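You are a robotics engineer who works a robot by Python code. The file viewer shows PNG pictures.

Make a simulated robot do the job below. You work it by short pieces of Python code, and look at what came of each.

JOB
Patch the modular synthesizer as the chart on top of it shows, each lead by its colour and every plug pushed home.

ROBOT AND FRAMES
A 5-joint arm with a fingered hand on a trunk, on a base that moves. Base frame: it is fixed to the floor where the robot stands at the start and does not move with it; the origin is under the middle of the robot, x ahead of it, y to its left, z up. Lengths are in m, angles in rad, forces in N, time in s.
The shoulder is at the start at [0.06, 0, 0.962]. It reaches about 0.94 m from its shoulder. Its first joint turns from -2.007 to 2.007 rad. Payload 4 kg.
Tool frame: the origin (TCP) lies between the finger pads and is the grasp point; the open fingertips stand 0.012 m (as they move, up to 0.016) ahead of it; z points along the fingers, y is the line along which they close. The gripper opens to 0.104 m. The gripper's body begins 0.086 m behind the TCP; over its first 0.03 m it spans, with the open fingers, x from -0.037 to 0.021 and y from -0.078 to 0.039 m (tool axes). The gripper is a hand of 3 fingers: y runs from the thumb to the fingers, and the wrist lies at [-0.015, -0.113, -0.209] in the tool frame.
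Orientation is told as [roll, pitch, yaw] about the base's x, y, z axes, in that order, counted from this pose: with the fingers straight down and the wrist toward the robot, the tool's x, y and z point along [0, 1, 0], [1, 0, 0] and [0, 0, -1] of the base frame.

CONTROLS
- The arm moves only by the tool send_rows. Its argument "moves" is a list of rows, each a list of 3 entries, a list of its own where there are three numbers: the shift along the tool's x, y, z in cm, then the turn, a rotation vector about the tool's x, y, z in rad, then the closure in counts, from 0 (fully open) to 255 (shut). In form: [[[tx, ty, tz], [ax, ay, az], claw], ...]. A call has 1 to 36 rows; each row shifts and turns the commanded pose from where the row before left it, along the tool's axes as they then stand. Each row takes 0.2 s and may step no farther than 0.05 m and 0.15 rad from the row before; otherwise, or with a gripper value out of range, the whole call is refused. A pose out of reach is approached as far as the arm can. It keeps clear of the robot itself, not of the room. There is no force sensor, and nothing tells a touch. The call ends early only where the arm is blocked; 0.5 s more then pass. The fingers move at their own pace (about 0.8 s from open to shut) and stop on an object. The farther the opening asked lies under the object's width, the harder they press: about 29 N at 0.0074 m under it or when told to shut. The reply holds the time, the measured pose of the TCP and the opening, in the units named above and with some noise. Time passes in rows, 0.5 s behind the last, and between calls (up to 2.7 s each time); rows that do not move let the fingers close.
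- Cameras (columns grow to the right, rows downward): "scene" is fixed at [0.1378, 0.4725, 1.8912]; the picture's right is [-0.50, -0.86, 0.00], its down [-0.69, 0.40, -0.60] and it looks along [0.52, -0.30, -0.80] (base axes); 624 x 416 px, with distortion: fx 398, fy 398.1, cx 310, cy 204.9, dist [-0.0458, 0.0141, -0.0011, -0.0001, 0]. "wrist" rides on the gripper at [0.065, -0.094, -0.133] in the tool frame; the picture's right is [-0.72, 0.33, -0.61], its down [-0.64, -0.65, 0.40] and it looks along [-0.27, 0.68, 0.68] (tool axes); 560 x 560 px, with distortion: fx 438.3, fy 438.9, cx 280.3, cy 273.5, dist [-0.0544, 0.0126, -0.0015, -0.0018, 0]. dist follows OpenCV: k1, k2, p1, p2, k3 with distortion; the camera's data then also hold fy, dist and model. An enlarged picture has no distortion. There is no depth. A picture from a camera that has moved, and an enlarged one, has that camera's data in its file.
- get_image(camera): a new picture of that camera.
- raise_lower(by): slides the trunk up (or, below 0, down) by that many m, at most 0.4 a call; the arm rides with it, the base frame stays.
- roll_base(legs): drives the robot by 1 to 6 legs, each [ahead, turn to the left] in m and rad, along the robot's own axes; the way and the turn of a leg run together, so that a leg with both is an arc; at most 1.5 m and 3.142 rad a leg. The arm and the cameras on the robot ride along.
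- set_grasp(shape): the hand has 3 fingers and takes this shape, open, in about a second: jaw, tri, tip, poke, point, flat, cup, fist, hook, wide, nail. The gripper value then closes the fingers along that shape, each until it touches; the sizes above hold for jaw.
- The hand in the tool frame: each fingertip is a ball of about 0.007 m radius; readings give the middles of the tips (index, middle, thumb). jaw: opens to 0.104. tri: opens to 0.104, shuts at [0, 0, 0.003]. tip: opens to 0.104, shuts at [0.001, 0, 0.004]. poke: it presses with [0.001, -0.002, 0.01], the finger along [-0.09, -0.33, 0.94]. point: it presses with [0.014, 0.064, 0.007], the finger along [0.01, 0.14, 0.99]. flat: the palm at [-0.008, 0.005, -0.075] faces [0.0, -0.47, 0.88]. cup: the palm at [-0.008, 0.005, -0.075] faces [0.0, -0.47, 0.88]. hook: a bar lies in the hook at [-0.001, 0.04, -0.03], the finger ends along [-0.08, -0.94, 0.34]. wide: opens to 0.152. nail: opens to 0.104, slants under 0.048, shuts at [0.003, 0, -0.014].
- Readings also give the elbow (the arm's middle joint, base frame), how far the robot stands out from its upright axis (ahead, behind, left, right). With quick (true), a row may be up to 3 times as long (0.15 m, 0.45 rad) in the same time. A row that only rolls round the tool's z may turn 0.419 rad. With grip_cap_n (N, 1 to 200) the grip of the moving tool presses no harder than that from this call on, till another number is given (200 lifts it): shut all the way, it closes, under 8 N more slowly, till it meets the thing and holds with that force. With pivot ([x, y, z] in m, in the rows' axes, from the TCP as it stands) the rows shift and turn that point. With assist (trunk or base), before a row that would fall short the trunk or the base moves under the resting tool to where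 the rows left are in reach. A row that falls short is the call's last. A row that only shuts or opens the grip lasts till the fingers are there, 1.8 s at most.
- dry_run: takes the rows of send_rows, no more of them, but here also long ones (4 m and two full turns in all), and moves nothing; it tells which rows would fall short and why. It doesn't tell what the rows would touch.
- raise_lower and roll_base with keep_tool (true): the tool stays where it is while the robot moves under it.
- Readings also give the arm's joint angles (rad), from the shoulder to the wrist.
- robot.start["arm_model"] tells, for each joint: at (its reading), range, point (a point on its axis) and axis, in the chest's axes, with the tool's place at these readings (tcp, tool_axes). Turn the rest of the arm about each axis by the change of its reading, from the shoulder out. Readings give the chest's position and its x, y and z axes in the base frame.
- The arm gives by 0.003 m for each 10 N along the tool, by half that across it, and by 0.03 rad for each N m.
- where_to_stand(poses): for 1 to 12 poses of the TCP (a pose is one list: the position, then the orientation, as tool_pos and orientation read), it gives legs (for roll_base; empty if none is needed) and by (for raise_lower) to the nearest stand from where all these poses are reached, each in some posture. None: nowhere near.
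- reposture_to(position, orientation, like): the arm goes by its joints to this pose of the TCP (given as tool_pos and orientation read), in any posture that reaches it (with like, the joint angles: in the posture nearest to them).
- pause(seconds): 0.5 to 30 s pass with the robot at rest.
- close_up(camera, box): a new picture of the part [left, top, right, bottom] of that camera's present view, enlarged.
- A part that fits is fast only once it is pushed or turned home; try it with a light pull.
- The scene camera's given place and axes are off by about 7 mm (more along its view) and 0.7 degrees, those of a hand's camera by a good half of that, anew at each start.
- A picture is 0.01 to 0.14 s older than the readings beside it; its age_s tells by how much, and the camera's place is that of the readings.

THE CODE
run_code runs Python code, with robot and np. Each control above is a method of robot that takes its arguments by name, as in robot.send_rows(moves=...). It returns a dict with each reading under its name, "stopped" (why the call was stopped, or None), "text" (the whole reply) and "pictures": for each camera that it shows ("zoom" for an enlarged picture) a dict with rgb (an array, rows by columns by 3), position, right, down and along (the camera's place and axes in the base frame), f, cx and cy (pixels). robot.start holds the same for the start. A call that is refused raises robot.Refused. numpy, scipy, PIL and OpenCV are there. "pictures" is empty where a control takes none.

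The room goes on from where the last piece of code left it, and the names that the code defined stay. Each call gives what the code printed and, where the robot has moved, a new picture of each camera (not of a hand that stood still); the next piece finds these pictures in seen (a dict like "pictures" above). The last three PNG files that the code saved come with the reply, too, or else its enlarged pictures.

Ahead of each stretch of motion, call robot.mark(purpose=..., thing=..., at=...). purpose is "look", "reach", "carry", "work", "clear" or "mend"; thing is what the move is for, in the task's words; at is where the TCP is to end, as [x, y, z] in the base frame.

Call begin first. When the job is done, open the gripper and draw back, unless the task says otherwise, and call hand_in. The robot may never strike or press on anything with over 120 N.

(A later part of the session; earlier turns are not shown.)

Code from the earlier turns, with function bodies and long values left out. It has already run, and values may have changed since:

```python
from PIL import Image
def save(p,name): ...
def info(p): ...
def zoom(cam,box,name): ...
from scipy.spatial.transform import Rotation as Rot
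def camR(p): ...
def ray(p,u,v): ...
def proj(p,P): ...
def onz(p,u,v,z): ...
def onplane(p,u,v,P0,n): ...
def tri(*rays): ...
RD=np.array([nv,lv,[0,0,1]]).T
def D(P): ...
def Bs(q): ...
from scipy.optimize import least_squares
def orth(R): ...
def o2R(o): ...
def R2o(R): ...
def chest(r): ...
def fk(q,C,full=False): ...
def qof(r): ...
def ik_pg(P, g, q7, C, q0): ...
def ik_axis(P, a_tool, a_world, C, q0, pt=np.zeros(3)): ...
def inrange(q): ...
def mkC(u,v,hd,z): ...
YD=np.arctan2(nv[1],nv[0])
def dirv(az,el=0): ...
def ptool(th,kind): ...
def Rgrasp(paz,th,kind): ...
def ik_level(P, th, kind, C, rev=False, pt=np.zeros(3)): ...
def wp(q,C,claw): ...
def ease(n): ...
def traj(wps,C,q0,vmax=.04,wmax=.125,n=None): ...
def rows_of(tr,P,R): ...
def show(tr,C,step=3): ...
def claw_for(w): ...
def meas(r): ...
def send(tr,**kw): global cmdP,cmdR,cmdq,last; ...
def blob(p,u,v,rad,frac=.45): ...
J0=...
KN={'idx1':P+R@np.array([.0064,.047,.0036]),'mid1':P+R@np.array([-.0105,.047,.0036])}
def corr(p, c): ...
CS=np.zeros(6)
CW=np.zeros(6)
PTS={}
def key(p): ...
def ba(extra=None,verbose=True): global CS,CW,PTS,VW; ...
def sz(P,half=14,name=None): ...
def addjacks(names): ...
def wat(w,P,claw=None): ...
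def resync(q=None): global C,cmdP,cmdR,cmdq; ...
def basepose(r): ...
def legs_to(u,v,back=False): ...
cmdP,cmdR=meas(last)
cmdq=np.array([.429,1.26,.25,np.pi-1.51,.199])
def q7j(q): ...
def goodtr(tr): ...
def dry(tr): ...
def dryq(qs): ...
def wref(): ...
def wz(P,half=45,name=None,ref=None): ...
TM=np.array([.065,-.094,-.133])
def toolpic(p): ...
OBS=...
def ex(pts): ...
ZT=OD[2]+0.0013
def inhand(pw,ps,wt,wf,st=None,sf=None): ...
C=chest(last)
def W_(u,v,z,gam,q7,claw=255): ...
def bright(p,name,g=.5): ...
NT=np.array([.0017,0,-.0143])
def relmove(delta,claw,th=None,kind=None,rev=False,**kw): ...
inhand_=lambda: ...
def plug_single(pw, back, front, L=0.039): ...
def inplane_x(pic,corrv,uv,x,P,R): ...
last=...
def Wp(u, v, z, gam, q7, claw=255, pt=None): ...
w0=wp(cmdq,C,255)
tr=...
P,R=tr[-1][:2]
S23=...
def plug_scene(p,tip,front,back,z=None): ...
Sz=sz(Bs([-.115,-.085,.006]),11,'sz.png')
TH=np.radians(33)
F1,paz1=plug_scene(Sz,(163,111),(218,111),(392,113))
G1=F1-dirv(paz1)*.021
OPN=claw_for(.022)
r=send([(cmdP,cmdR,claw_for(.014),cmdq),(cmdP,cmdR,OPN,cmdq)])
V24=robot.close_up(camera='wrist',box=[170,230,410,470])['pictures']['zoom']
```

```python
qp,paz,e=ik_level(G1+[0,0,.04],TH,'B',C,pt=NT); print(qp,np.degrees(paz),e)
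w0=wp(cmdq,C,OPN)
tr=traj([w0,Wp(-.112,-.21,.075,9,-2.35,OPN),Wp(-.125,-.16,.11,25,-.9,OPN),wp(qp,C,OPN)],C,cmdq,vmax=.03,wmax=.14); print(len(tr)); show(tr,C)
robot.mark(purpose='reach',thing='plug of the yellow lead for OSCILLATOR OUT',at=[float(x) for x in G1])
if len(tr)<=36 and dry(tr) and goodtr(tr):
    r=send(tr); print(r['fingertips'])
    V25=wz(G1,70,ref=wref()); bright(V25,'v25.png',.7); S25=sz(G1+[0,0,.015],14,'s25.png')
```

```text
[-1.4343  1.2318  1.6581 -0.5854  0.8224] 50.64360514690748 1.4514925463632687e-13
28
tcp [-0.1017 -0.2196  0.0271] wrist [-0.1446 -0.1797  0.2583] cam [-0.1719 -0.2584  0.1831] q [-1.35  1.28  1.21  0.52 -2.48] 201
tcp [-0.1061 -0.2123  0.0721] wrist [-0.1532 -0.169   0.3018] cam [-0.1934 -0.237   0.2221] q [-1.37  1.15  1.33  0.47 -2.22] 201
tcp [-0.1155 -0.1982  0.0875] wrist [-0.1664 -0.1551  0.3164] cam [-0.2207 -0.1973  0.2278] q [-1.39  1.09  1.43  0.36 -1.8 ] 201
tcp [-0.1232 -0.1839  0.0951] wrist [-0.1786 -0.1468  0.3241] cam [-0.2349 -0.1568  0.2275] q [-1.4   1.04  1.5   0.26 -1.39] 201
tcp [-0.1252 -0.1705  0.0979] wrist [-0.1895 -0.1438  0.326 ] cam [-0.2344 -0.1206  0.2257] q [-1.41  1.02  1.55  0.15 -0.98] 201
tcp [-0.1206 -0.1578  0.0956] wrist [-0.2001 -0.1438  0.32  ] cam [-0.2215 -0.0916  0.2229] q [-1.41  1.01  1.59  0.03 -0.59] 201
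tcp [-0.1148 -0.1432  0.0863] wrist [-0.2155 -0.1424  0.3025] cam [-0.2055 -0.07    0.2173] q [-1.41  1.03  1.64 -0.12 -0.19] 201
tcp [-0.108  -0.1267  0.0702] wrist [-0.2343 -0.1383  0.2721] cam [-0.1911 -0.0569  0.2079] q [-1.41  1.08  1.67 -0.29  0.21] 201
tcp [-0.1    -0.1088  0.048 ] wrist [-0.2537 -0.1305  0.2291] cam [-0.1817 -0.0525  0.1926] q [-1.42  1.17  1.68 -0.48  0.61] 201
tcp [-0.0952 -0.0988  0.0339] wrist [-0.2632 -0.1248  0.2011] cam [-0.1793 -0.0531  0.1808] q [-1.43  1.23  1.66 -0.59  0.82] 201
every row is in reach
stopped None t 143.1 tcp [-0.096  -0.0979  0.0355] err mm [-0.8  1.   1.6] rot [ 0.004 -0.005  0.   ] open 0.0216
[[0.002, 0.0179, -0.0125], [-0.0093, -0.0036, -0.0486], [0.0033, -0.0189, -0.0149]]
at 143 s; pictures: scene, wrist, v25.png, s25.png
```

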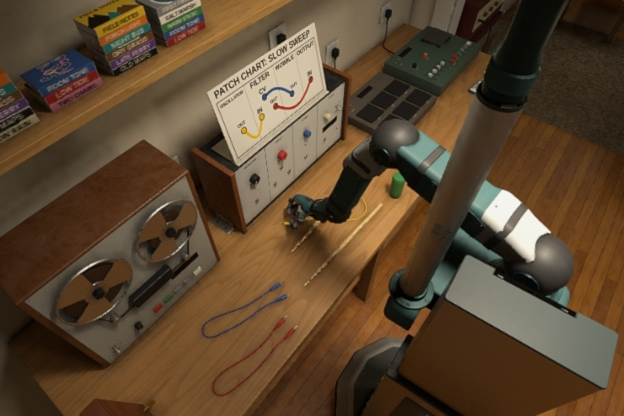

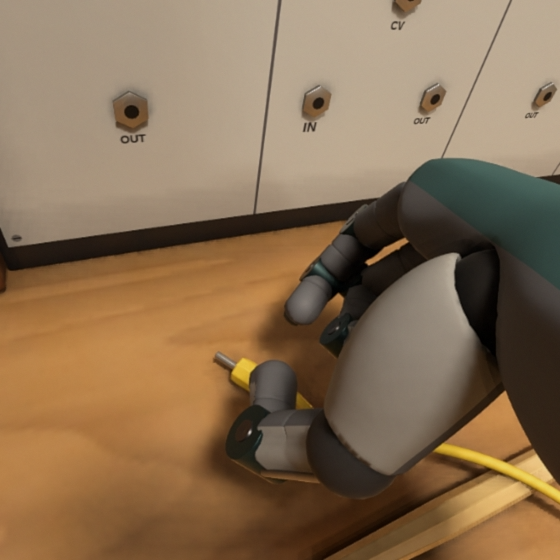

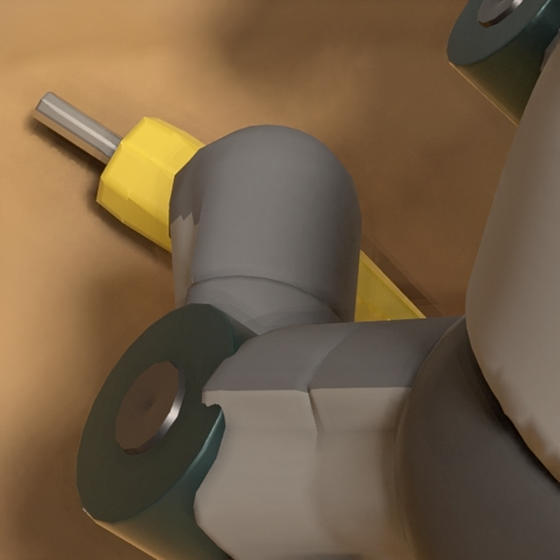

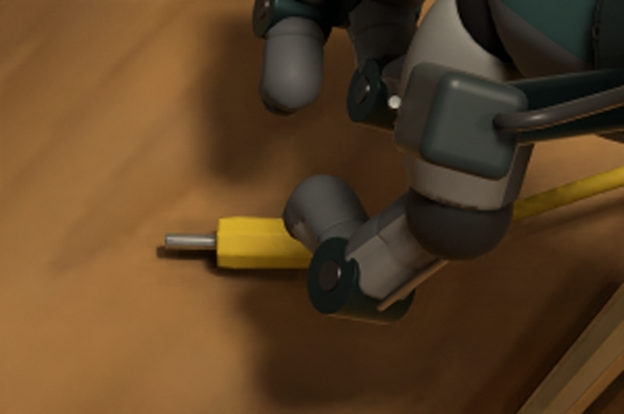

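```python
import inspect
def ba(extra=None,verbose=True):
    global CS,CW,PTS,VW
    names=sorted({o[0] for o in OBS}); views=sorted({key(o[2]) for o in OBS if o[1]=='w'})
    x0=[CS,CW]
    for n in names:
        rs=[ray(corr(o[2],CS if o[1]=='s' else CW),o[3],o[4]) for o in OBS if o[0]==n]
        x0.append(KN[n] if n in KN else PTS[n] if n in PTS else tri(*rs)[0])
    x0=np.concatenate(x0+[VW.get(v,np.zeros(6)) for v in views]); N=12+3*len(names)
    Rc=np.array([orth(camR(o[2])) for o in OBS]); pos=np.array([o[2]['position'] for o in OBS])
    dd=np.array([Rc[i].T@ray(o[2],o[3],o[4])[1] for i,o in enumerate(OBS)]); m=dd[:,:2]/dd[:,2:]
    pi_=np.array([names.index(o[0]) for o in OBS]); isw=np.array([o[1]=='w' for o in OBS]); vi=np.array([views.index(key(o[2])) if o[1]=='w' else 0 for o in OBS]); sg=np.array([o[5] for o in OBS])
    def f(x):
        X=x[12:N].reshape(-1,3); V=x[N:].reshape(-1,6); pts=dict(zip(names,X))
        c=np.where(isw[:,None],x[6:12]+V[vi],x[:6])
        q=np.einsum('nji,nj->ni',Rc,X[pi_]-pos)-c[:,:3]; q=Rot.from_rotvec(c[:,3:]).inv().apply(q)
        res=[x[:3]/[.005,.005,.009],x[3:6]/.009,x[6:9]/.003,x[9:12]/.005,(V/[.0009,.0009,.0009,.002,.002,.002]).ravel(),((q[:,:2]/q[:,2:]-m)/sg[:,None]).ravel()]
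        for n in names:
            if n in KN: res.append((pts[n]-KN[n])/.001)
        a_=pts['oin']-pts['osc']; nn=np.array([-a_[1],a_[0],0]); nn/=np.linalg.norm(nn)
        res.append(np.array([(pts[n]-pts['fin'])@nn/.0002 for n in J0]))
        if extra: res.append(extra(pts))
        return np.concatenate(res)
    s=least_squares(f,x0,loss='soft_l1',f_scale=2.); x=s.x; CS,CW=x[:6],x[6:12]; PTS=dict(zip(names,x[12:N].reshape(-1,3))); VW=dict(zip(views,x[N:].reshape(-1,6)))
    sd=np.sqrt(np.diag(np.linalg.inv(s.jac.T@s.jac)))
    print('cost',round(s.cost,1),'CS',CS,'CW',CW,'sdW',sd[6:12])
    rr=s.fun[12+6*len(views):][:2*len(OBS)].reshape(-1,2)
    print('big',[(o[0],o[1],r_.round(1)) for o,r_ in zip(OBS,rr) if np.abs(r_).max()>2.5])
    if verbose:
        for i,n in enumerate(names):
            if n in J0: print(n,D(PTS[n]),(1000*sd[12+3*i:15+3*i]).round(1))
        a_=PTS['oin']-PTS['osc']; print('panel yaw',np.arctan2(a_[0],-a_[1]))
WREF=wref()
def wz(P,half=45,name=None,ref=None):
    ref=ref or wref(); u,v=proj(corr(ref,CW),P); u=float(np.clip(u,half,560-half));v=float(np.clip(v,half,560-half))
    p=robot.close_up(camera='wrist',box=[u-half,v-half,u+half,v+half])['pictures']['zoom']
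    if name: save(p,name)
    return p
addjacks(['osc','fin','fout','wout'])
OBS+=[('y3t','w',V25,42,104,.001),('y3t','s',S25,164,241,.0003),('y3f','w',V25,121,158,.001),('y3f','s',S25,218,242,.0003)]
def ex(pts):
    ys=[pts[n][2] for n in pts if len(n)==3 and n[0] in 'yrb' and n[1] in '123456' and n[2] in 'tfb']; js=[pts[n][2] for n in ('osc','fin','fout','wout','oin')]
    return np.r_[(np.array(ys)-np.mean(ys))/.0005,(np.array(js)-np.mean(js))/.0003]
ba(ex); print(D(PTS['y3t']),D(PTS['y3f']),VW[key(V25)])
def truepose(p):
    # tool pose behind a wrist picture, with that view's fitted error taken out
    P,R=toolpic(p); v=VW[key(p)]; Rc=orth(camR(p)); dR=Rc@Rot.from_rotvec(v[3:]).as_matrix()@Rc.T
    return np.array(p['position'])+Rc@v[:3]-dR@R@TM,dR@R
P,R=truepose(V25); print('true',D(P),'pic',D(toolpic(V25)[0]),'meas',D(last['tool_pos']),'fk',D(fk(qof(last),chest(last))[0]),'cmd',D(cmdP))
tips=[P+R@np.array(t) for t in last['fingertips']]; print(proj(corr(S25,CS),tips))
```

```text
osc [282.6 282.2] [286.4 254.7] dia mm 6.82
fin [278.2 281.9] [286.3 259.8] dia mm 6.11
fout [276.7 283. ] [284.6 266.1] dia mm 5.91
wout [466.7 278.7] [473.2 267.3] dia mm 5.86
cost 16.8 CS [-0.0002 -0.0015  0.0018  0.007  -0.0015 -0.0068] CW [-0.002   0.0024  0.0032  0.0022  0.0084 -0.0049] sdW [0.0007 0.0008 0.0012 0.002  0.0019 0.0021]
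big []
fcv [ 0.0059 -0.1884  0.135 ] [1.1 0.6 1.1]
fin [ 0.0053 -0.1525  0.0851] [1.1 0.6 1.1]
fout [ 0.0064 -0.2244  0.0851] [1.1 0.6 1.1]
oin [ 0.0095 -0.4244  0.085 ] [1.1 0.8 1.2]
osc [ 0.0039 -0.0645  0.0851] [1.2 0.7 1.1]
wout [ 0.0078 -0.3144  0.085 ] [1.  0.7 1.2]
panel yaw 0.38159270626759556
[-0.072  -0.0841  0.0065] [-0.0815 -0.0909  0.0067] [-0.0002  0.001   0.0003 -0.0003  0.0008 -0.0018]
true [-0.0958 -0.0984  0.0346] pic [-0.0953 -0.0984  0.0355] meas [-0.096  -0.0979  0.0355] fk [-0.0953 -0.0977  0.0355] cmd [-0.0952 -0.0988  0.0339]
[[289.174   83.2181]
 [435.1184  74.2322]
 [318.6922 210.8111]]
at 143 s; pictures: 211_zoom.png, 213_zoom.png, 215_zoom.png
```

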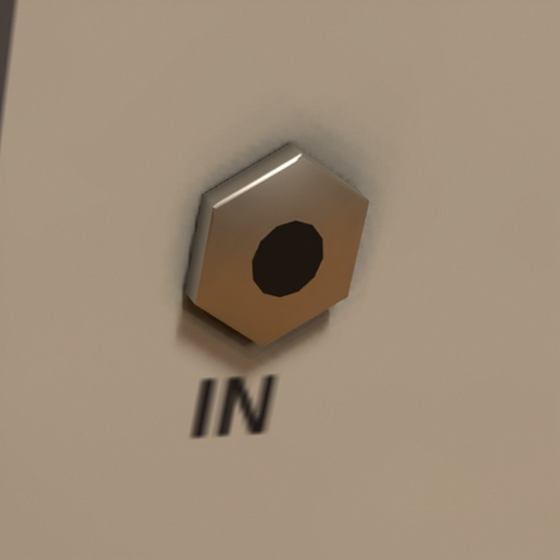

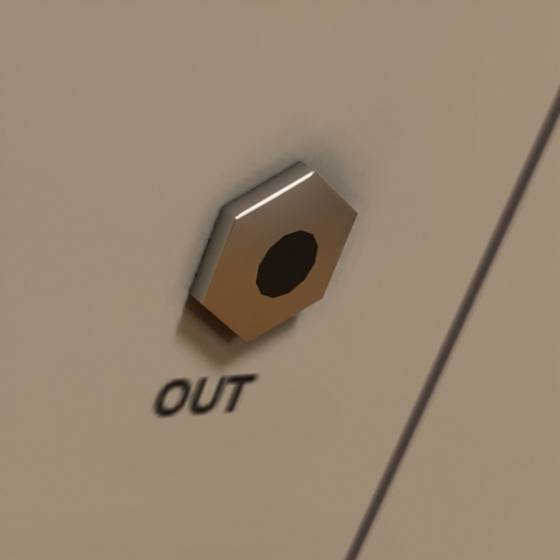

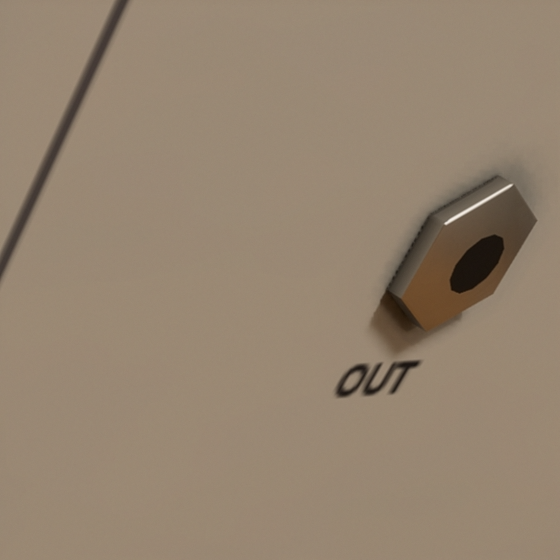

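```python
NV=dirv(0.3816-YD); LV=np.cross([0,0,1],NV)
G1=PTS['y3f']-dirv(np.radians(38.3))*.021; G1[2]=ZT+.0053
P,R=truepose(V25); delta=G1-(P+R@NT); print(RD.T@delta)
tr=relmove(delta,OPN,TH,'B',False,vmax=.012)
r=send(tr); print(r['fingertips'])
V26=robot.close_up(camera='wrist',box=[200,260,380,440])['pictures']['zoom']; bright(V26,'v26.png',.7); S26=sz(G1,12); bright(S26,'s26.png',.7)
```

```text
[ 0.0019 -0.0007 -0.0409]
stopped None t 144.4 tcp [-0.0929 -0.0995 -0.0047] err mm [0.4 0.  2.4] rot [ 0.002 -0.005 -0.001] open 0.0216
[[0.0024, 0.0177, -0.0134], [-0.0093, -0.0036, -0.0486], [0.0033, -0.0189, -0.0149]]
at 144 s; pictures: scene, wrist, v26.png, s26.png
```

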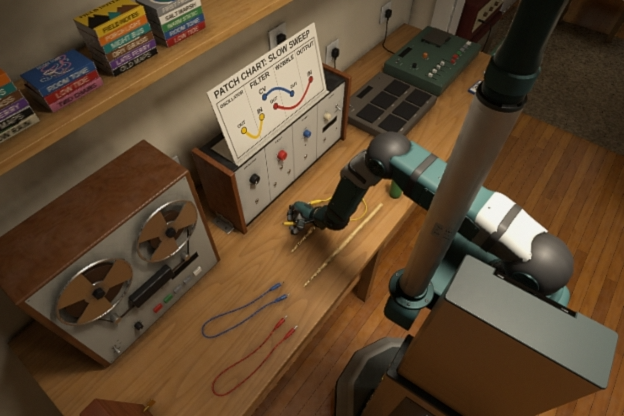

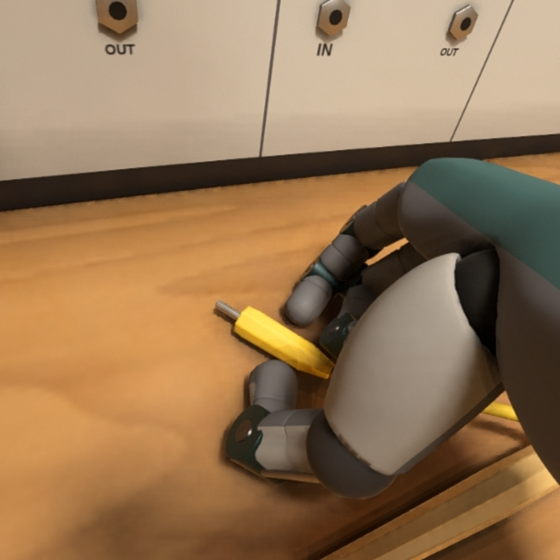

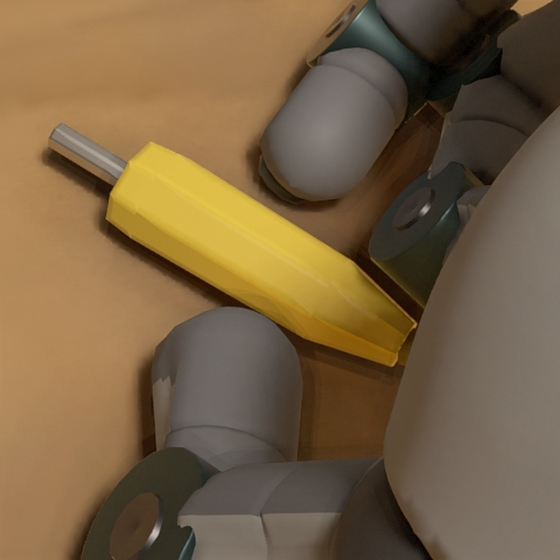

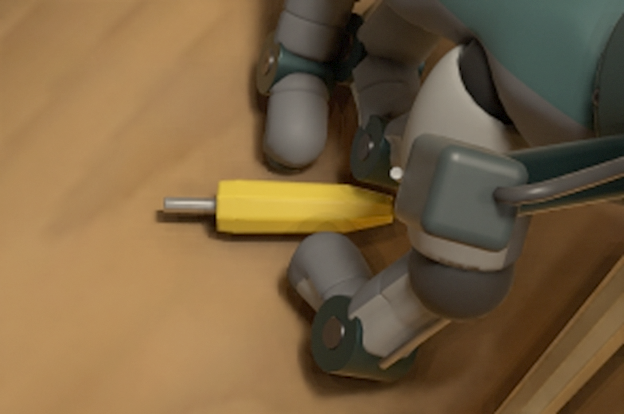

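```python
r=send([(cmdP,cmdR,255,cmdq)]*2,grip_cap_n=5); print(r['fingertips'])
if r['opening']>.012:
    last=robot.pause(seconds=.8); print(last['opening'],last['fingertips'])
V27=robot.close_up(camera='wrist',box=[200,260,380,440])['pictures']['zoom']; bright(V27,'v27.png',.7); S27=sz(G1,12); bright(S27,'s27.png',.7)
```

```text
stopped None t 145.3 tcp [-0.0931 -0.0997 -0.0049] err mm [ 0.2 -0.2  2.2] rot [ 0.002 -0.006 -0.001] open 0.0091
[[0.0032, 0.0087, -0.0131], [-0.0093, -0.0036, -0.0486], [0.0028, -0.016, -0.015]]
at 146 s; pictures: scene, wrist, v27.png, s27.png
```

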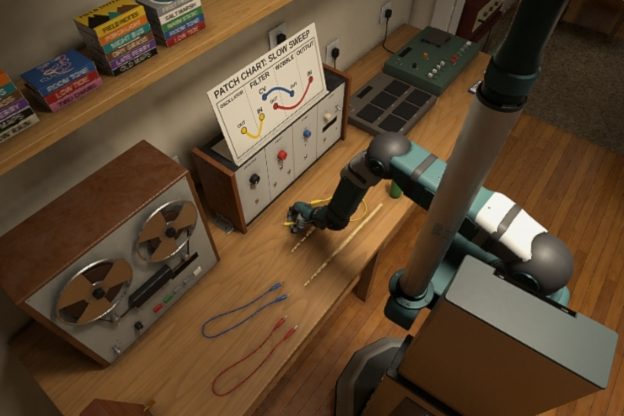

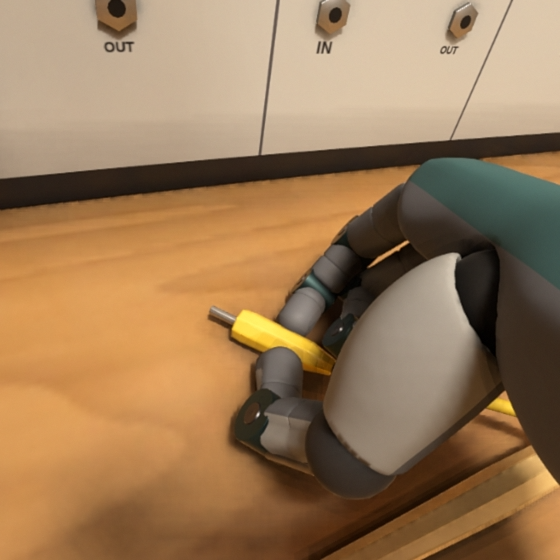

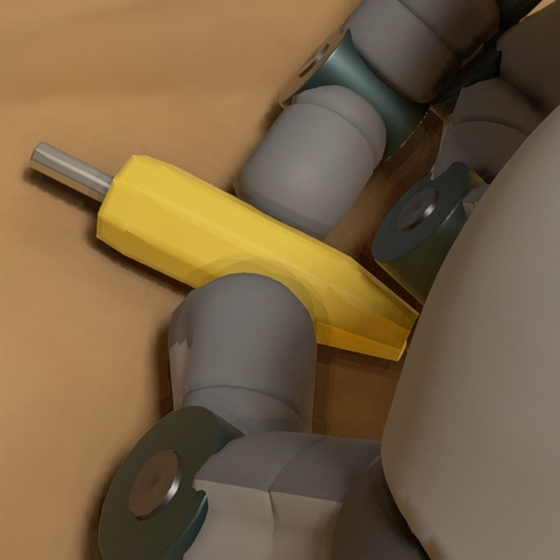

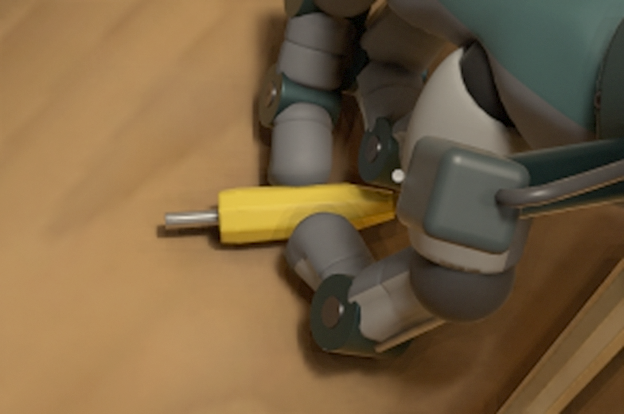

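```python
def unit(v): return np.array(v,float)/np.linalg.norm(v)
ax=unit([np.cos(np.radians(31)),-.06,np.sin(np.radians(31))]); tip=np.array([.003,-.003,-.0135])+ax*.033
def q_ins(jack,gap,ax,tip,off=np.zeros(3),q0=None,axw=None):
    q0=np.array([cmdq[0],1.1,1.2,.3,1.9 if ax[0]>0 else -1.9]) if q0 is None else q0
    q,e=ik_axis(PTS[jack]-NV*gap+off,ax,NV if axw is None else axw,C,q0,pt=tip)
    assert e<1e-5 and inrange(q) and q[2]>.45,(q,e)
    return q
qi=q_ins('osc',.022,ax,tip); print(qi)
w0=wp(cmdq,C,255); w2_=wp(qi,C,255); w1_=w0+(w2_-w0)*.12; w1_[:3]=w0[:3]+[0,0,.025]
tr=[(cmdP,cmdR,255,cmdq)]*3+traj([w0,w1_,w2_],C,cmdq,vmax=.012,wmax=.11); print(len(tr)); show(tr,C)
robot.mark(purpose='carry',thing='yellow plug to OSCILLATOR OUT',at=[float(x) for x in fk(q_ins('osc',0,ax,tip),C)[0]])
def looks(jack,tag):
    global VA,SA_
    P,R=cmdP,cmdR; mid=(PTS[jack]+P+R@(tip-ax*.02))/2
    VA=wz(mid,80); bright(VA,tag+'w.png',.75); SA_=sz(mid,11); bright(SA_,tag+'s.png',.75)
if dry(tr) and goodtr(tr):
    r=send(tr,grip_cap_n=12); print(r['fingertips']); looks('osc','a')
```

```text
[-1.5123  1.1795  1.3615  0.2165  1.9671]
18
tcp [-0.0933 -0.0995 -0.0071] wrist [-0.2614 -0.1253  0.1602] cam [-0.1773 -0.0537  0.1399] q [-1.43  1.35  1.56 -0.6   0.82] 255
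tcp [-0.0933 -0.0995  0.0106] wrist [-0.2579 -0.1263  0.1811] cam [-0.1703 -0.0585  0.1628] q [-1.43  1.29  1.59 -0.55  0.91] 255
tcp [-0.0894 -0.096   0.0399] wrist [-0.2424 -0.1254  0.2205] cam [-0.1444 -0.0729  0.2048] q [-1.44  1.2   1.62 -0.37  1.19] 255
tcp [-0.0758 -0.0841  0.0608] wrist [-0.2148 -0.1155  0.252 ] cam [-0.1091 -0.0828  0.233 ] q [-1.46  1.16  1.56 -0.15  1.49] 255
tcp [-0.0576 -0.0681  0.0715] wrist [-0.1805 -0.0988  0.2736] cam [-0.0725 -0.0879  0.2451] q [-1.49  1.16  1.45  0.09  1.8 ] 255
tcp [-0.047  -0.0588  0.0732] wrist [-0.1602 -0.0876  0.2811] cam [-0.0536 -0.0887  0.2459] q [-1.51  1.18  1.36  0.22  1.97] 255
every row is in reach
stopped None t 149.6 tcp [-0.0477 -0.0572  0.073 ] err mm [-0.7  1.6 -0.2] rot [ 0.001  0.    -0.005] open 0.0053
[[0.0045, 0.0094, -0.0129], [-0.0085, -0.003, -0.057], [0.0032, -0.0127, -0.0155]]
at 150 s; pictures: scene, wrist, aw.png, as.png
```

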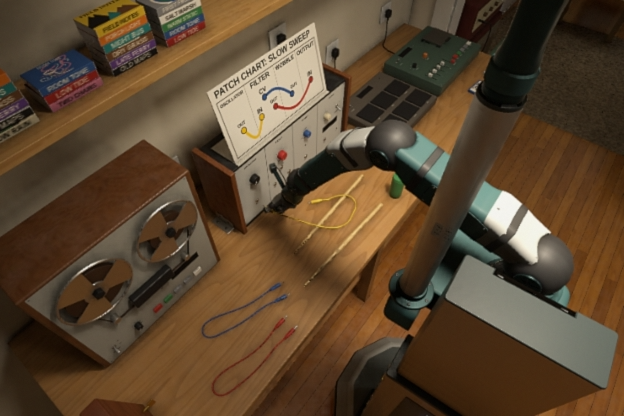

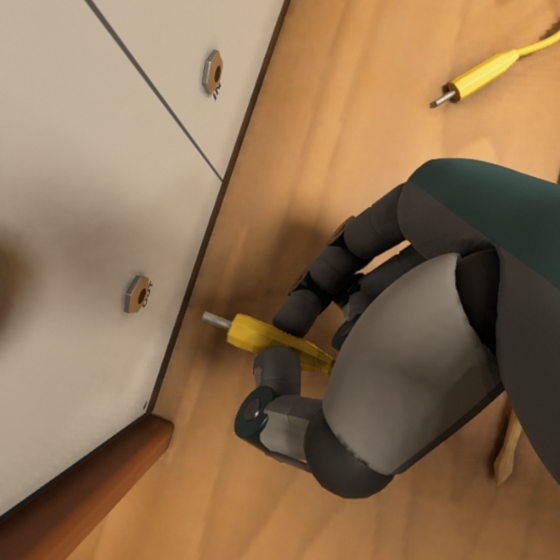

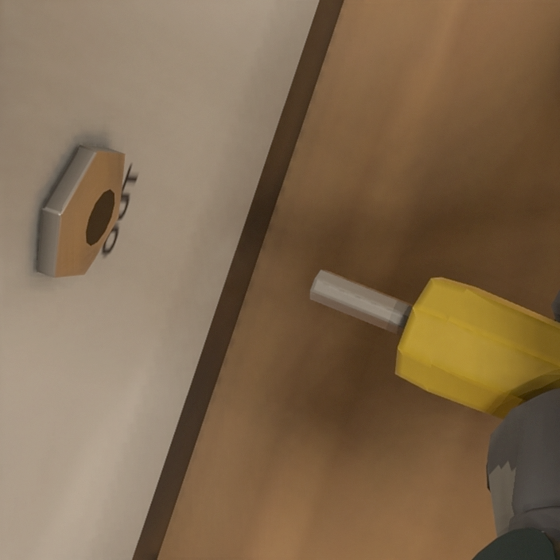

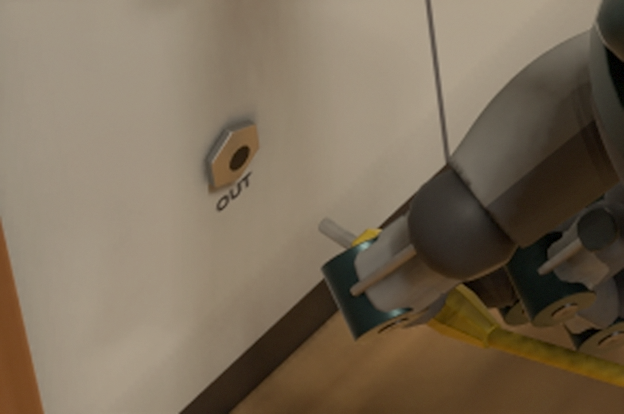

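```python
VB=robot.close_up(camera='wrist',box=[190,270,350,430])['pictures']['zoom']; bright(VB,'vb.png',.6)
def fixcam(pw,jacks_uv):
    # shift the wrist camera so the jacks fall where they are seen
    cw=corr(pw,CW)
    def f(t):
        c=dict(cw); c['position']=cw['position']+t
        return np.r_[np.concatenate([(proj(c,PTS[n])-uv)/1.0 for n,uv in jacks_uv.items()]),t/.001]
    t=least_squares(f,np.zeros(3)).x; return t
def PJ(v): return np.array([v@NV,v@LV,v[2]])
def measure(jack,pw,ps,wj,sj,wt,st,wb=None,sb=None,pwb=None):
    wj,_=blob(pw,*wj,pw['f']*.0045/.17); sj,_=blob(ps,*sj,ps['f']*.0045/1.3)
    cw=corr(pw,CW); cs=corr(ps,CS)
    # pin both cameras to the hole
    def pin(c,uv):
        o,d=ray(c,*uv); v=PTS[jack]-o; t=v-d*(v@d); c=dict(c); c['position']=c['position']+t; return c,t
    cw,tw=pin(cw,wj); cs,ts=pin(cs,sj)
    T,e=tri(ray(cw,*wt),ray(cs,*st)); print('hole px',wj.round(1),sj.round(1),'shifts mm',(tw*1000).round(1),(ts*1000).round(1))
    print('tip - hole (in,left,up) mm',(1000*PJ(T-PTS[jack])).round(2),'miss',e)
    a_=None
    if wb is not None:
        c2=corr(pwb or pw,CW); c2['position']=c2['position']+tw
        Bk,e2=tri(ray(c2,*wb),ray(cs,*sb)); a_=unit(T-Bk); P,R=toolpic(pw)
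        print('len',np.linalg.norm(T-Bk).round(4),e2,'axis (in,left,up)',PJ(a_),'in tool',R.T@a_,'theta',np.degrees(np.arctan2((R.T@a_)[2],abs((R.T@a_)[0]))).round(1))
        t_=R.T@(T-tw-P); ft=np.array(last['fingertips']); m=(ft[0]+ft[2])/2; at=R.T@a_; d=m-t_; print('tip in tool',t_,'pinch along',round(d@at,4),'off',d-at*(d@at))
    return T,a_
print(proj(VB,onz(wref(),333,365,.885)))
```

```text
[499.3203 330.5593]
at 150 s; pictures: vb.png
```

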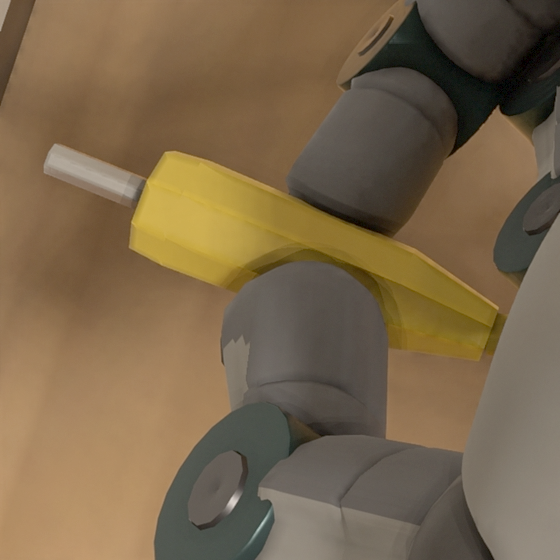

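```python
T,a_=measure('osc',VA,SA_,(101,217),(240,158),(316,285),(325,226),(490,333),(491,339),VB)
```

```text
hole px [ 99.7 217.1] [238.9 157.9] shifts mm [ 0.2 -0.   0. ] [ 0.1 -0.1  0.1]
tip - hole (in,left,up) mm [-23.7   -0.11  -4.55] miss [0.0002, 0.0002]
len 0.05 [0.0003, 0.0003] axis (in,left,up) [ 0.9953 -0.0456 -0.0853] in tool [0.8399 0.0375 0.5415] theta 32.8
tip in tool [ 0.0292 -0.0003  0.0061] pinch along -0.0323 off [ 0.0018 -0.0002 -0.0028]
at 150 s; pictures: none, as the robot has not moved
```

```python
def set_plug(T,a_=None):
    global tip,ax
    tip=cmdR.T@(T-cmdP)
    if a_ is not None: ax=cmdR.T@a_
def goto_gap(jack,gap,vmax=.008,claw=255,off=np.zeros(3),n=None,**kw):
    qi=q_ins(jack,gap,ax,tip,off=off,q0=cmdq)
    tr=traj([wp(cmdq,C,claw),wp(qi,C,claw)],C,cmdq,vmax=vmax,wmax=.06,n=n)
    r=send(tr,**kw); print(r['fingertips']); return r
set_plug(T,a_)
goto_gap('osc',.004)
def looks(jack,tag):
    global VA,SA_
    VA=wz(PTS[jack]-NV*.02,80); bright(VA,tag+'w.png',.7); SA_=sz(PTS[jack]-NV*.02,11); bright(SA_,tag+'s.png',.7)
looks('osc','a')
```

```text
stopped None t 150.8 tcp [-0.0265 -0.0598  0.0765] err mm [0.3 0.  1.1] rot [-0.001 -0.001  0.003] open 0.0053
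[[0.0045, 0.0094, -0.0129], [-0.0085, -0.003, -0.057], [0.0032, -0.0127, -0.0155]]
at 151 s; pictures: scene, wrist, aw.png, as.png
```

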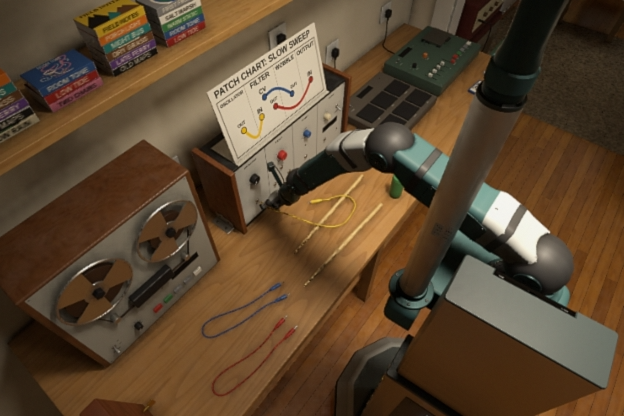

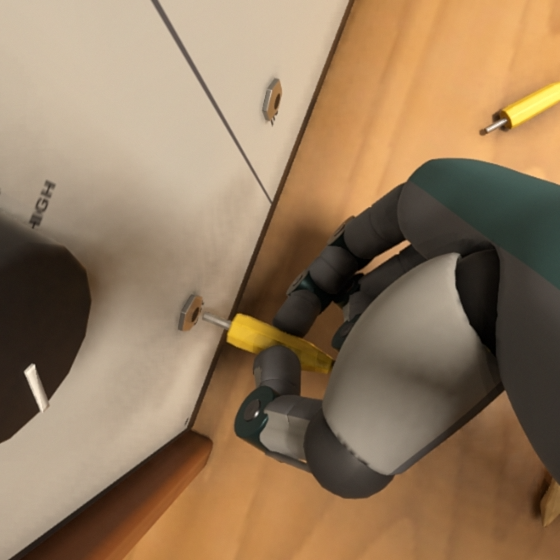

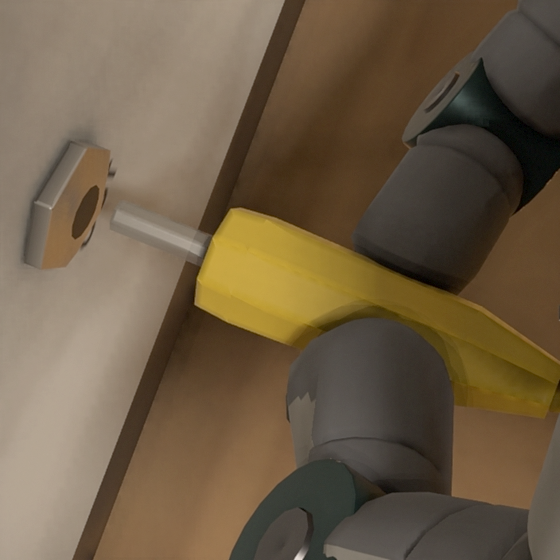

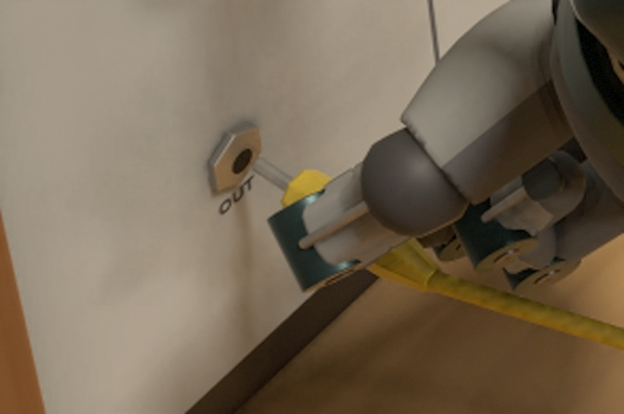

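```python
def fine(jack,tag='f'):
    global VF,SF
    VF=wz(PTS[jack]-NV*.005,40); bright(VF,tag+'w.png',.7); SF=sz(PTS[jack]-NV*.005,5); bright(SF,tag+'s.png',.7)
    print('hole pred',proj(corr(VF,CW),PTS[jack]),proj(corr(SF,CS),PTS[jack]))
fine('osc')
```

```text
hole pred [198.1366 245.9848] [294.4574 195.6517]
at 151 s; pictures: fw.png, fs.png
```

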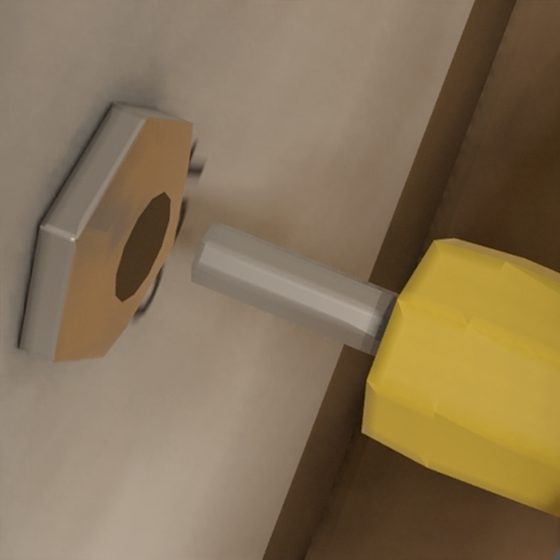

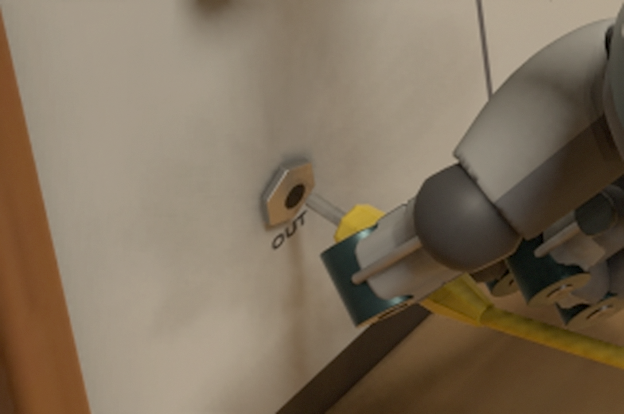

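```python
def crop(p,c,half,name,k=8,g=.7):
    x0,y0=int(c[0]-half),int(c[1]-half); a_=np.asarray(p['rgb'],float)[y0:y0+2*half,x0:x0+2*half]/255
    a_=(a_-a_.min())/(a_.max()-a_.min())
    im=Image.fromarray((255*a_**g).astype('uint8')).resize((2*half*k,2*half*k),Image.BICUBIC); im.save(name); print('crop origin',x0,y0,'k',k)
    return lambda u,v:(x0+(u+.5)/k-.5,y0+(v+.5)/k-.5)
cf=crop(SF,(315,205),40,'cf.png',7)
```

```text
crop origin 275 165 k 7
at 151 s; pictures: cf.png
```

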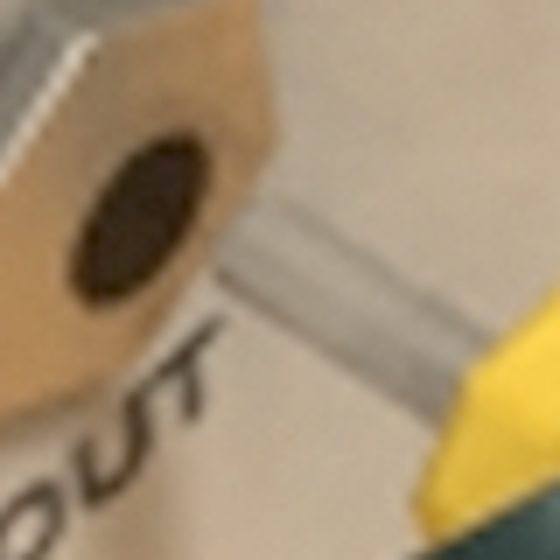

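```python
T,_=measure('osc',VF,SF,(143,247),(294,196),(204,253),cf(249,233))
```

```text
hole px [142.3 246.5] [294.6 195.8] shifts mm [-2.1 -1.9 -0.9] [0. 0. 0.]
tip - hole (in,left,up) mm [-3.71 -1.03  1.21] miss [0.0, 0.0]
at 151 s; pictures: none, as the robot has not moved
```

```python
set_plug(T)
robot.mark(purpose='work',thing='yellow plug into OSCILLATOR OUT',at=[float(x) for x in cmdP+NV*.016])
goto_gap('osc',.001,n=2)
fine('osc'); cf=crop(SF,(305,200),40,'cf.png',7)
```

```text
stopped None t 151.7 tcp [-0.0247 -0.0584  0.0744] err mm [-0.6  0.4  0.3] rot [-0.003  0.001  0.004] open 0.0053
[[0.0045, 0.0094, -0.0129], [-0.0085, -0.003, -0.057], [0.0032, -0.0127, -0.0155]]
hole pred [196.2014 245.1461] [294.4574 195.6517]
crop origin 265 160 k 7
at 152 s; pictures: scene, wrist, fw.png, fs.png, cf.png
```

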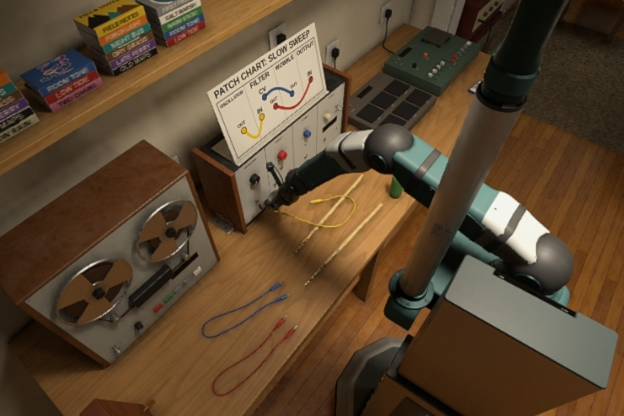

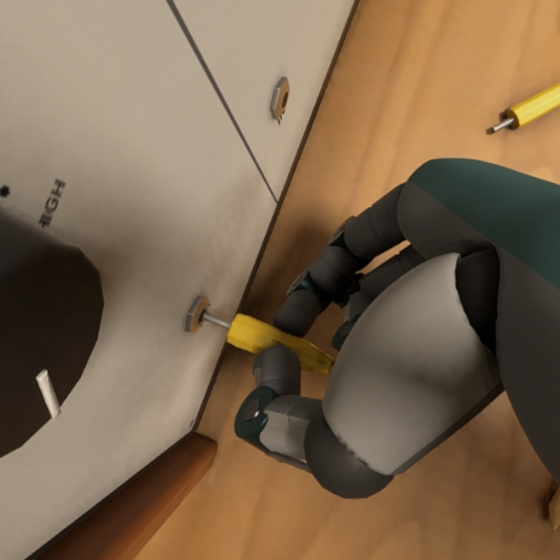

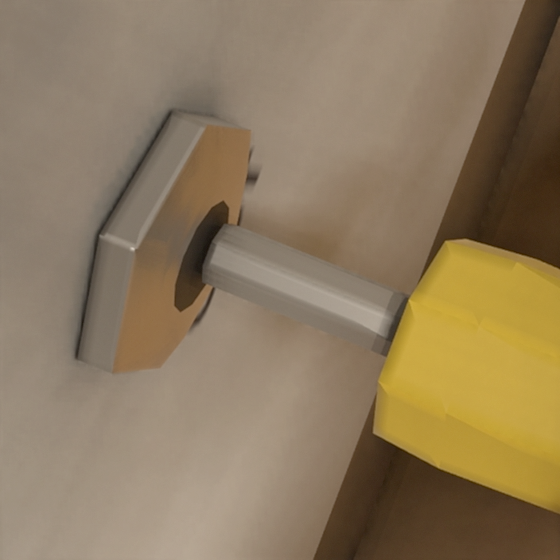

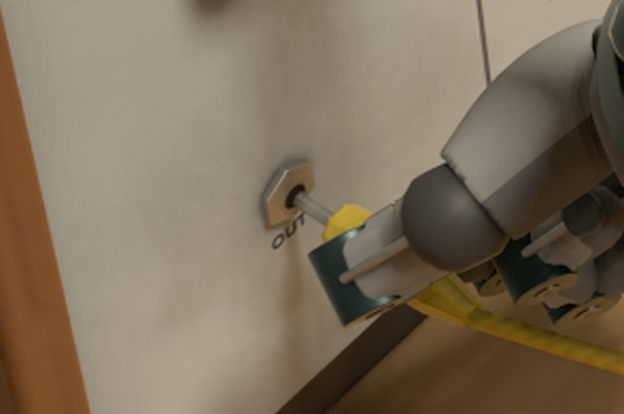

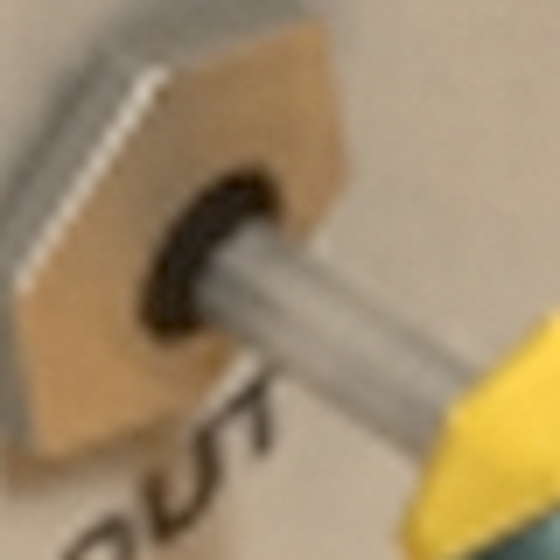

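```python
def measure2(jack,pw,ps,wj,sj,wt,st):
    cw=corr(pw,CW); cs=corr(ps,CS)
    def pin(c,uv):
        o,d=ray(c,*uv); v=PTS[jack]-o; t=v-d*(v@d); c=dict(c); c['position']=c['position']+t; return c
    T,e=tri(ray(pin(cw,wj),*wt),ray(pin(cs,sj),*st)); print('tip - hole (in,left,up) mm',(1000*PJ(T-PTS[jack])).round(2),'miss',e); return T
T=measure2('osc',VF,SF,(202,256),cf(210,255),(217,253),cf(232,266))
set_plug(T)
goto_gap('osc',-.007,vmax=.003)
looks('osc','a')
```

```text
tip - hole (in,left,up) mm [-0.54 -0.37 -0.51] miss [0.0, 0.0]
stopped None t 152.8 tcp [-0.0159 -0.0557  0.0768] err mm [0.6 2.5 2.1] rot [-0.002 -0.001  0.003] open 0.0053
[[0.0045, 0.0094, -0.0129], [-0.0085, -0.003, -0.057], [0.0032, -0.0127, -0.0155]]
at 153 s; pictures: scene, wrist, aw.png, as.png
```

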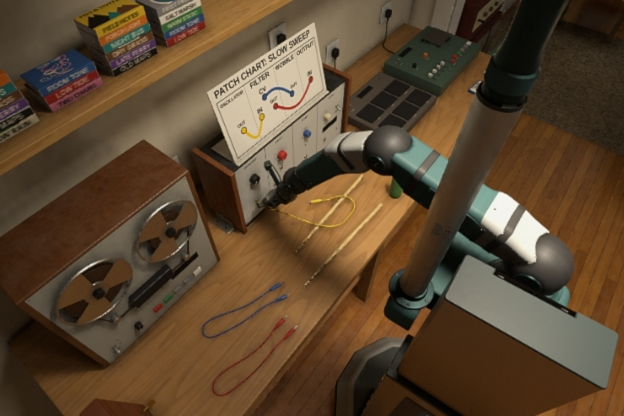

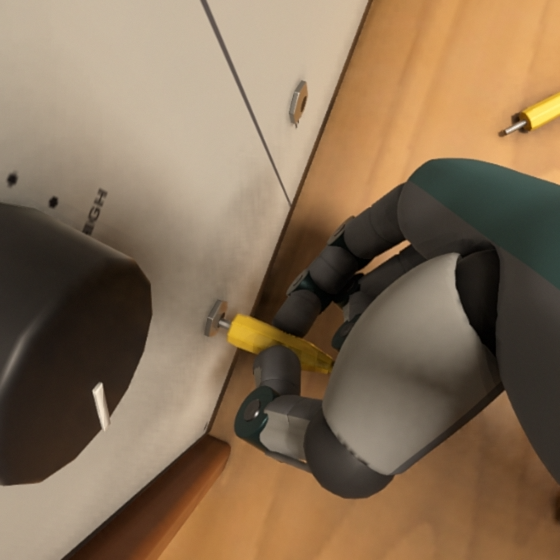

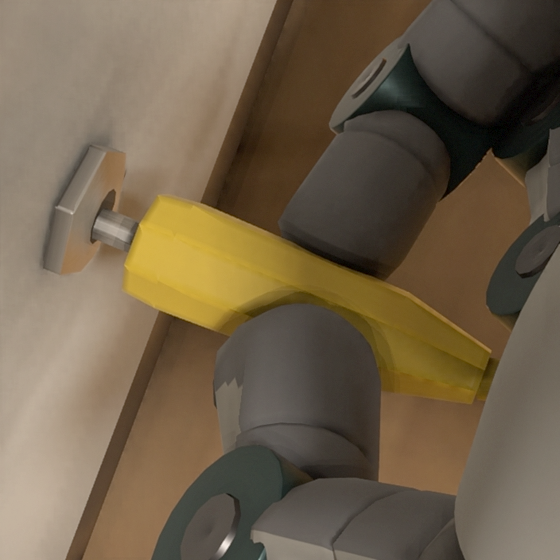

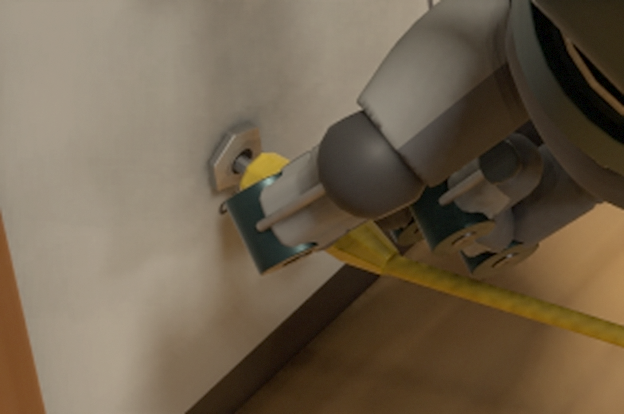

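```python
goto_gap('osc',-.015,vmax=.003)
looks('osc','a')
```

```text
stopped None t 154.1 tcp [-0.0098 -0.0576  0.0756] err mm [-1.2  0.5  0.9] rot [-0.001  0.001  0.007] open 0.006
[[0.0038, 0.0089, -0.0134], [-0.0078, -0.002, -0.058], [0.0031, -0.0118, -0.0153]]
at 154 s; pictures: scene, wrist, aw.png, as.png
```

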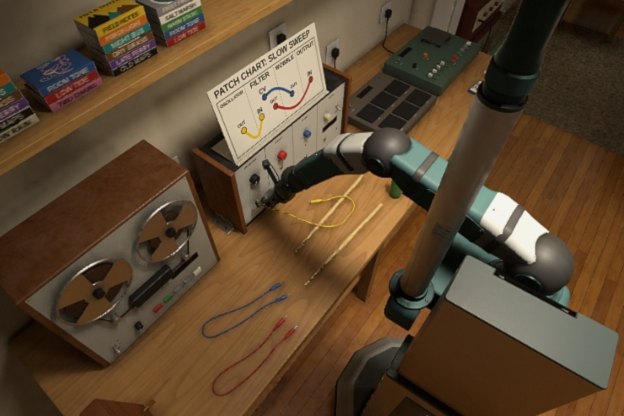

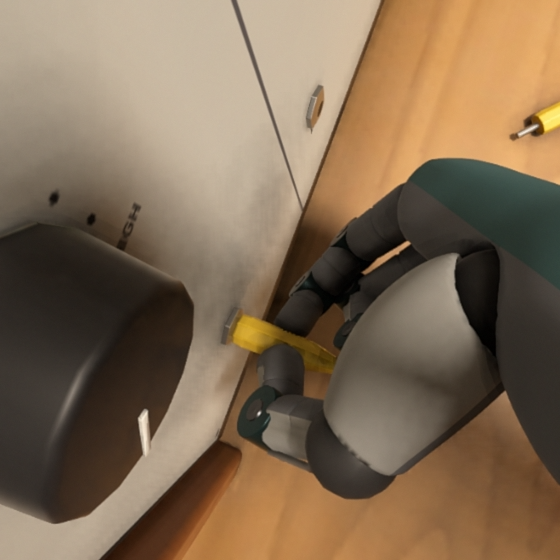

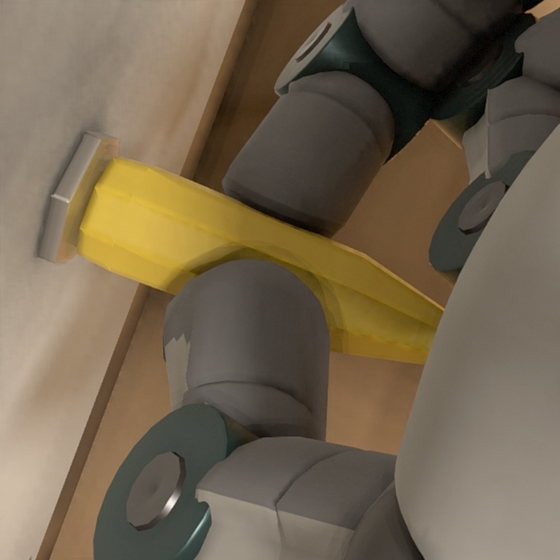

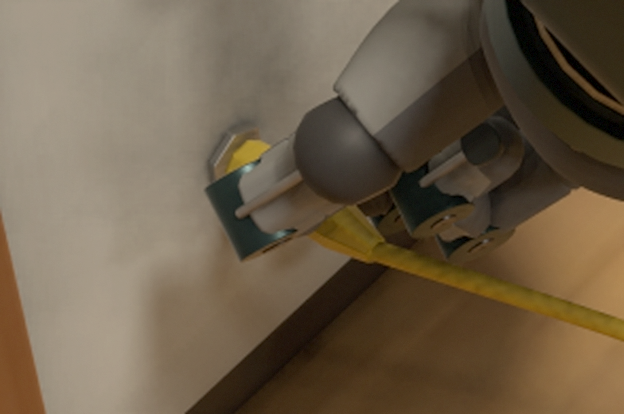

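```python
VF=robot.close_up(camera='wrist',box=[200,290,280,370])['pictures']['zoom']; bright(VF,'fw.png',.7)
cw=corr(VF,CW); print(proj(cw,[PTS['osc'],PTS['osc']-NV*.001]),VF['f']/np.linalg.norm(PTS['osc']-cw['position'])/1000,PJ(cw['position']-PTS['osc']))
```

```text
[[279.1728 273.603 ]
 [296.3934 280.4196]] 18.61350868782024 [-0.0316 -0.0175  0.16  ]
at 154 s; pictures: fw.png
```

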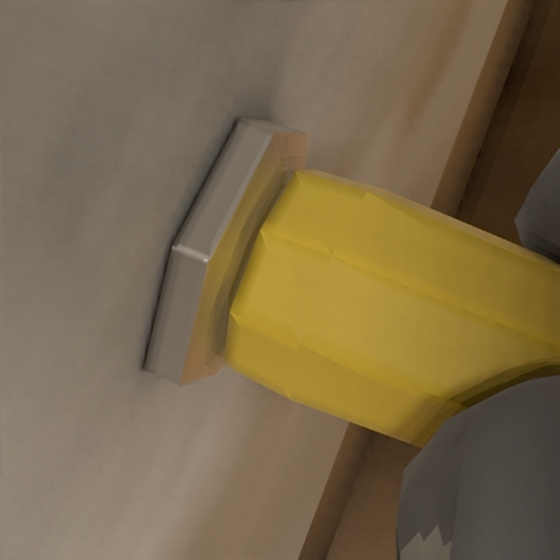

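```python
goto_gap('osc',-.018,n=2)
VF=robot.close_up(camera='wrist',box=[200,290,280,370])['pictures']['zoom']; bright(VF,'fw.png',.7)
```

```text
stopped None t 154.9 tcp [-0.009  -0.058   0.0746] err mm [-3.4  0.1 -0.1] rot [-0.003 -0.004  0.006] open 0.0056
[[0.0024, 0.0089, -0.0145], [-0.0078, -0.002, -0.058], [0.0018, -0.012, -0.0156]]
at 155 s; pictures: scene, wrist, fw.png
```

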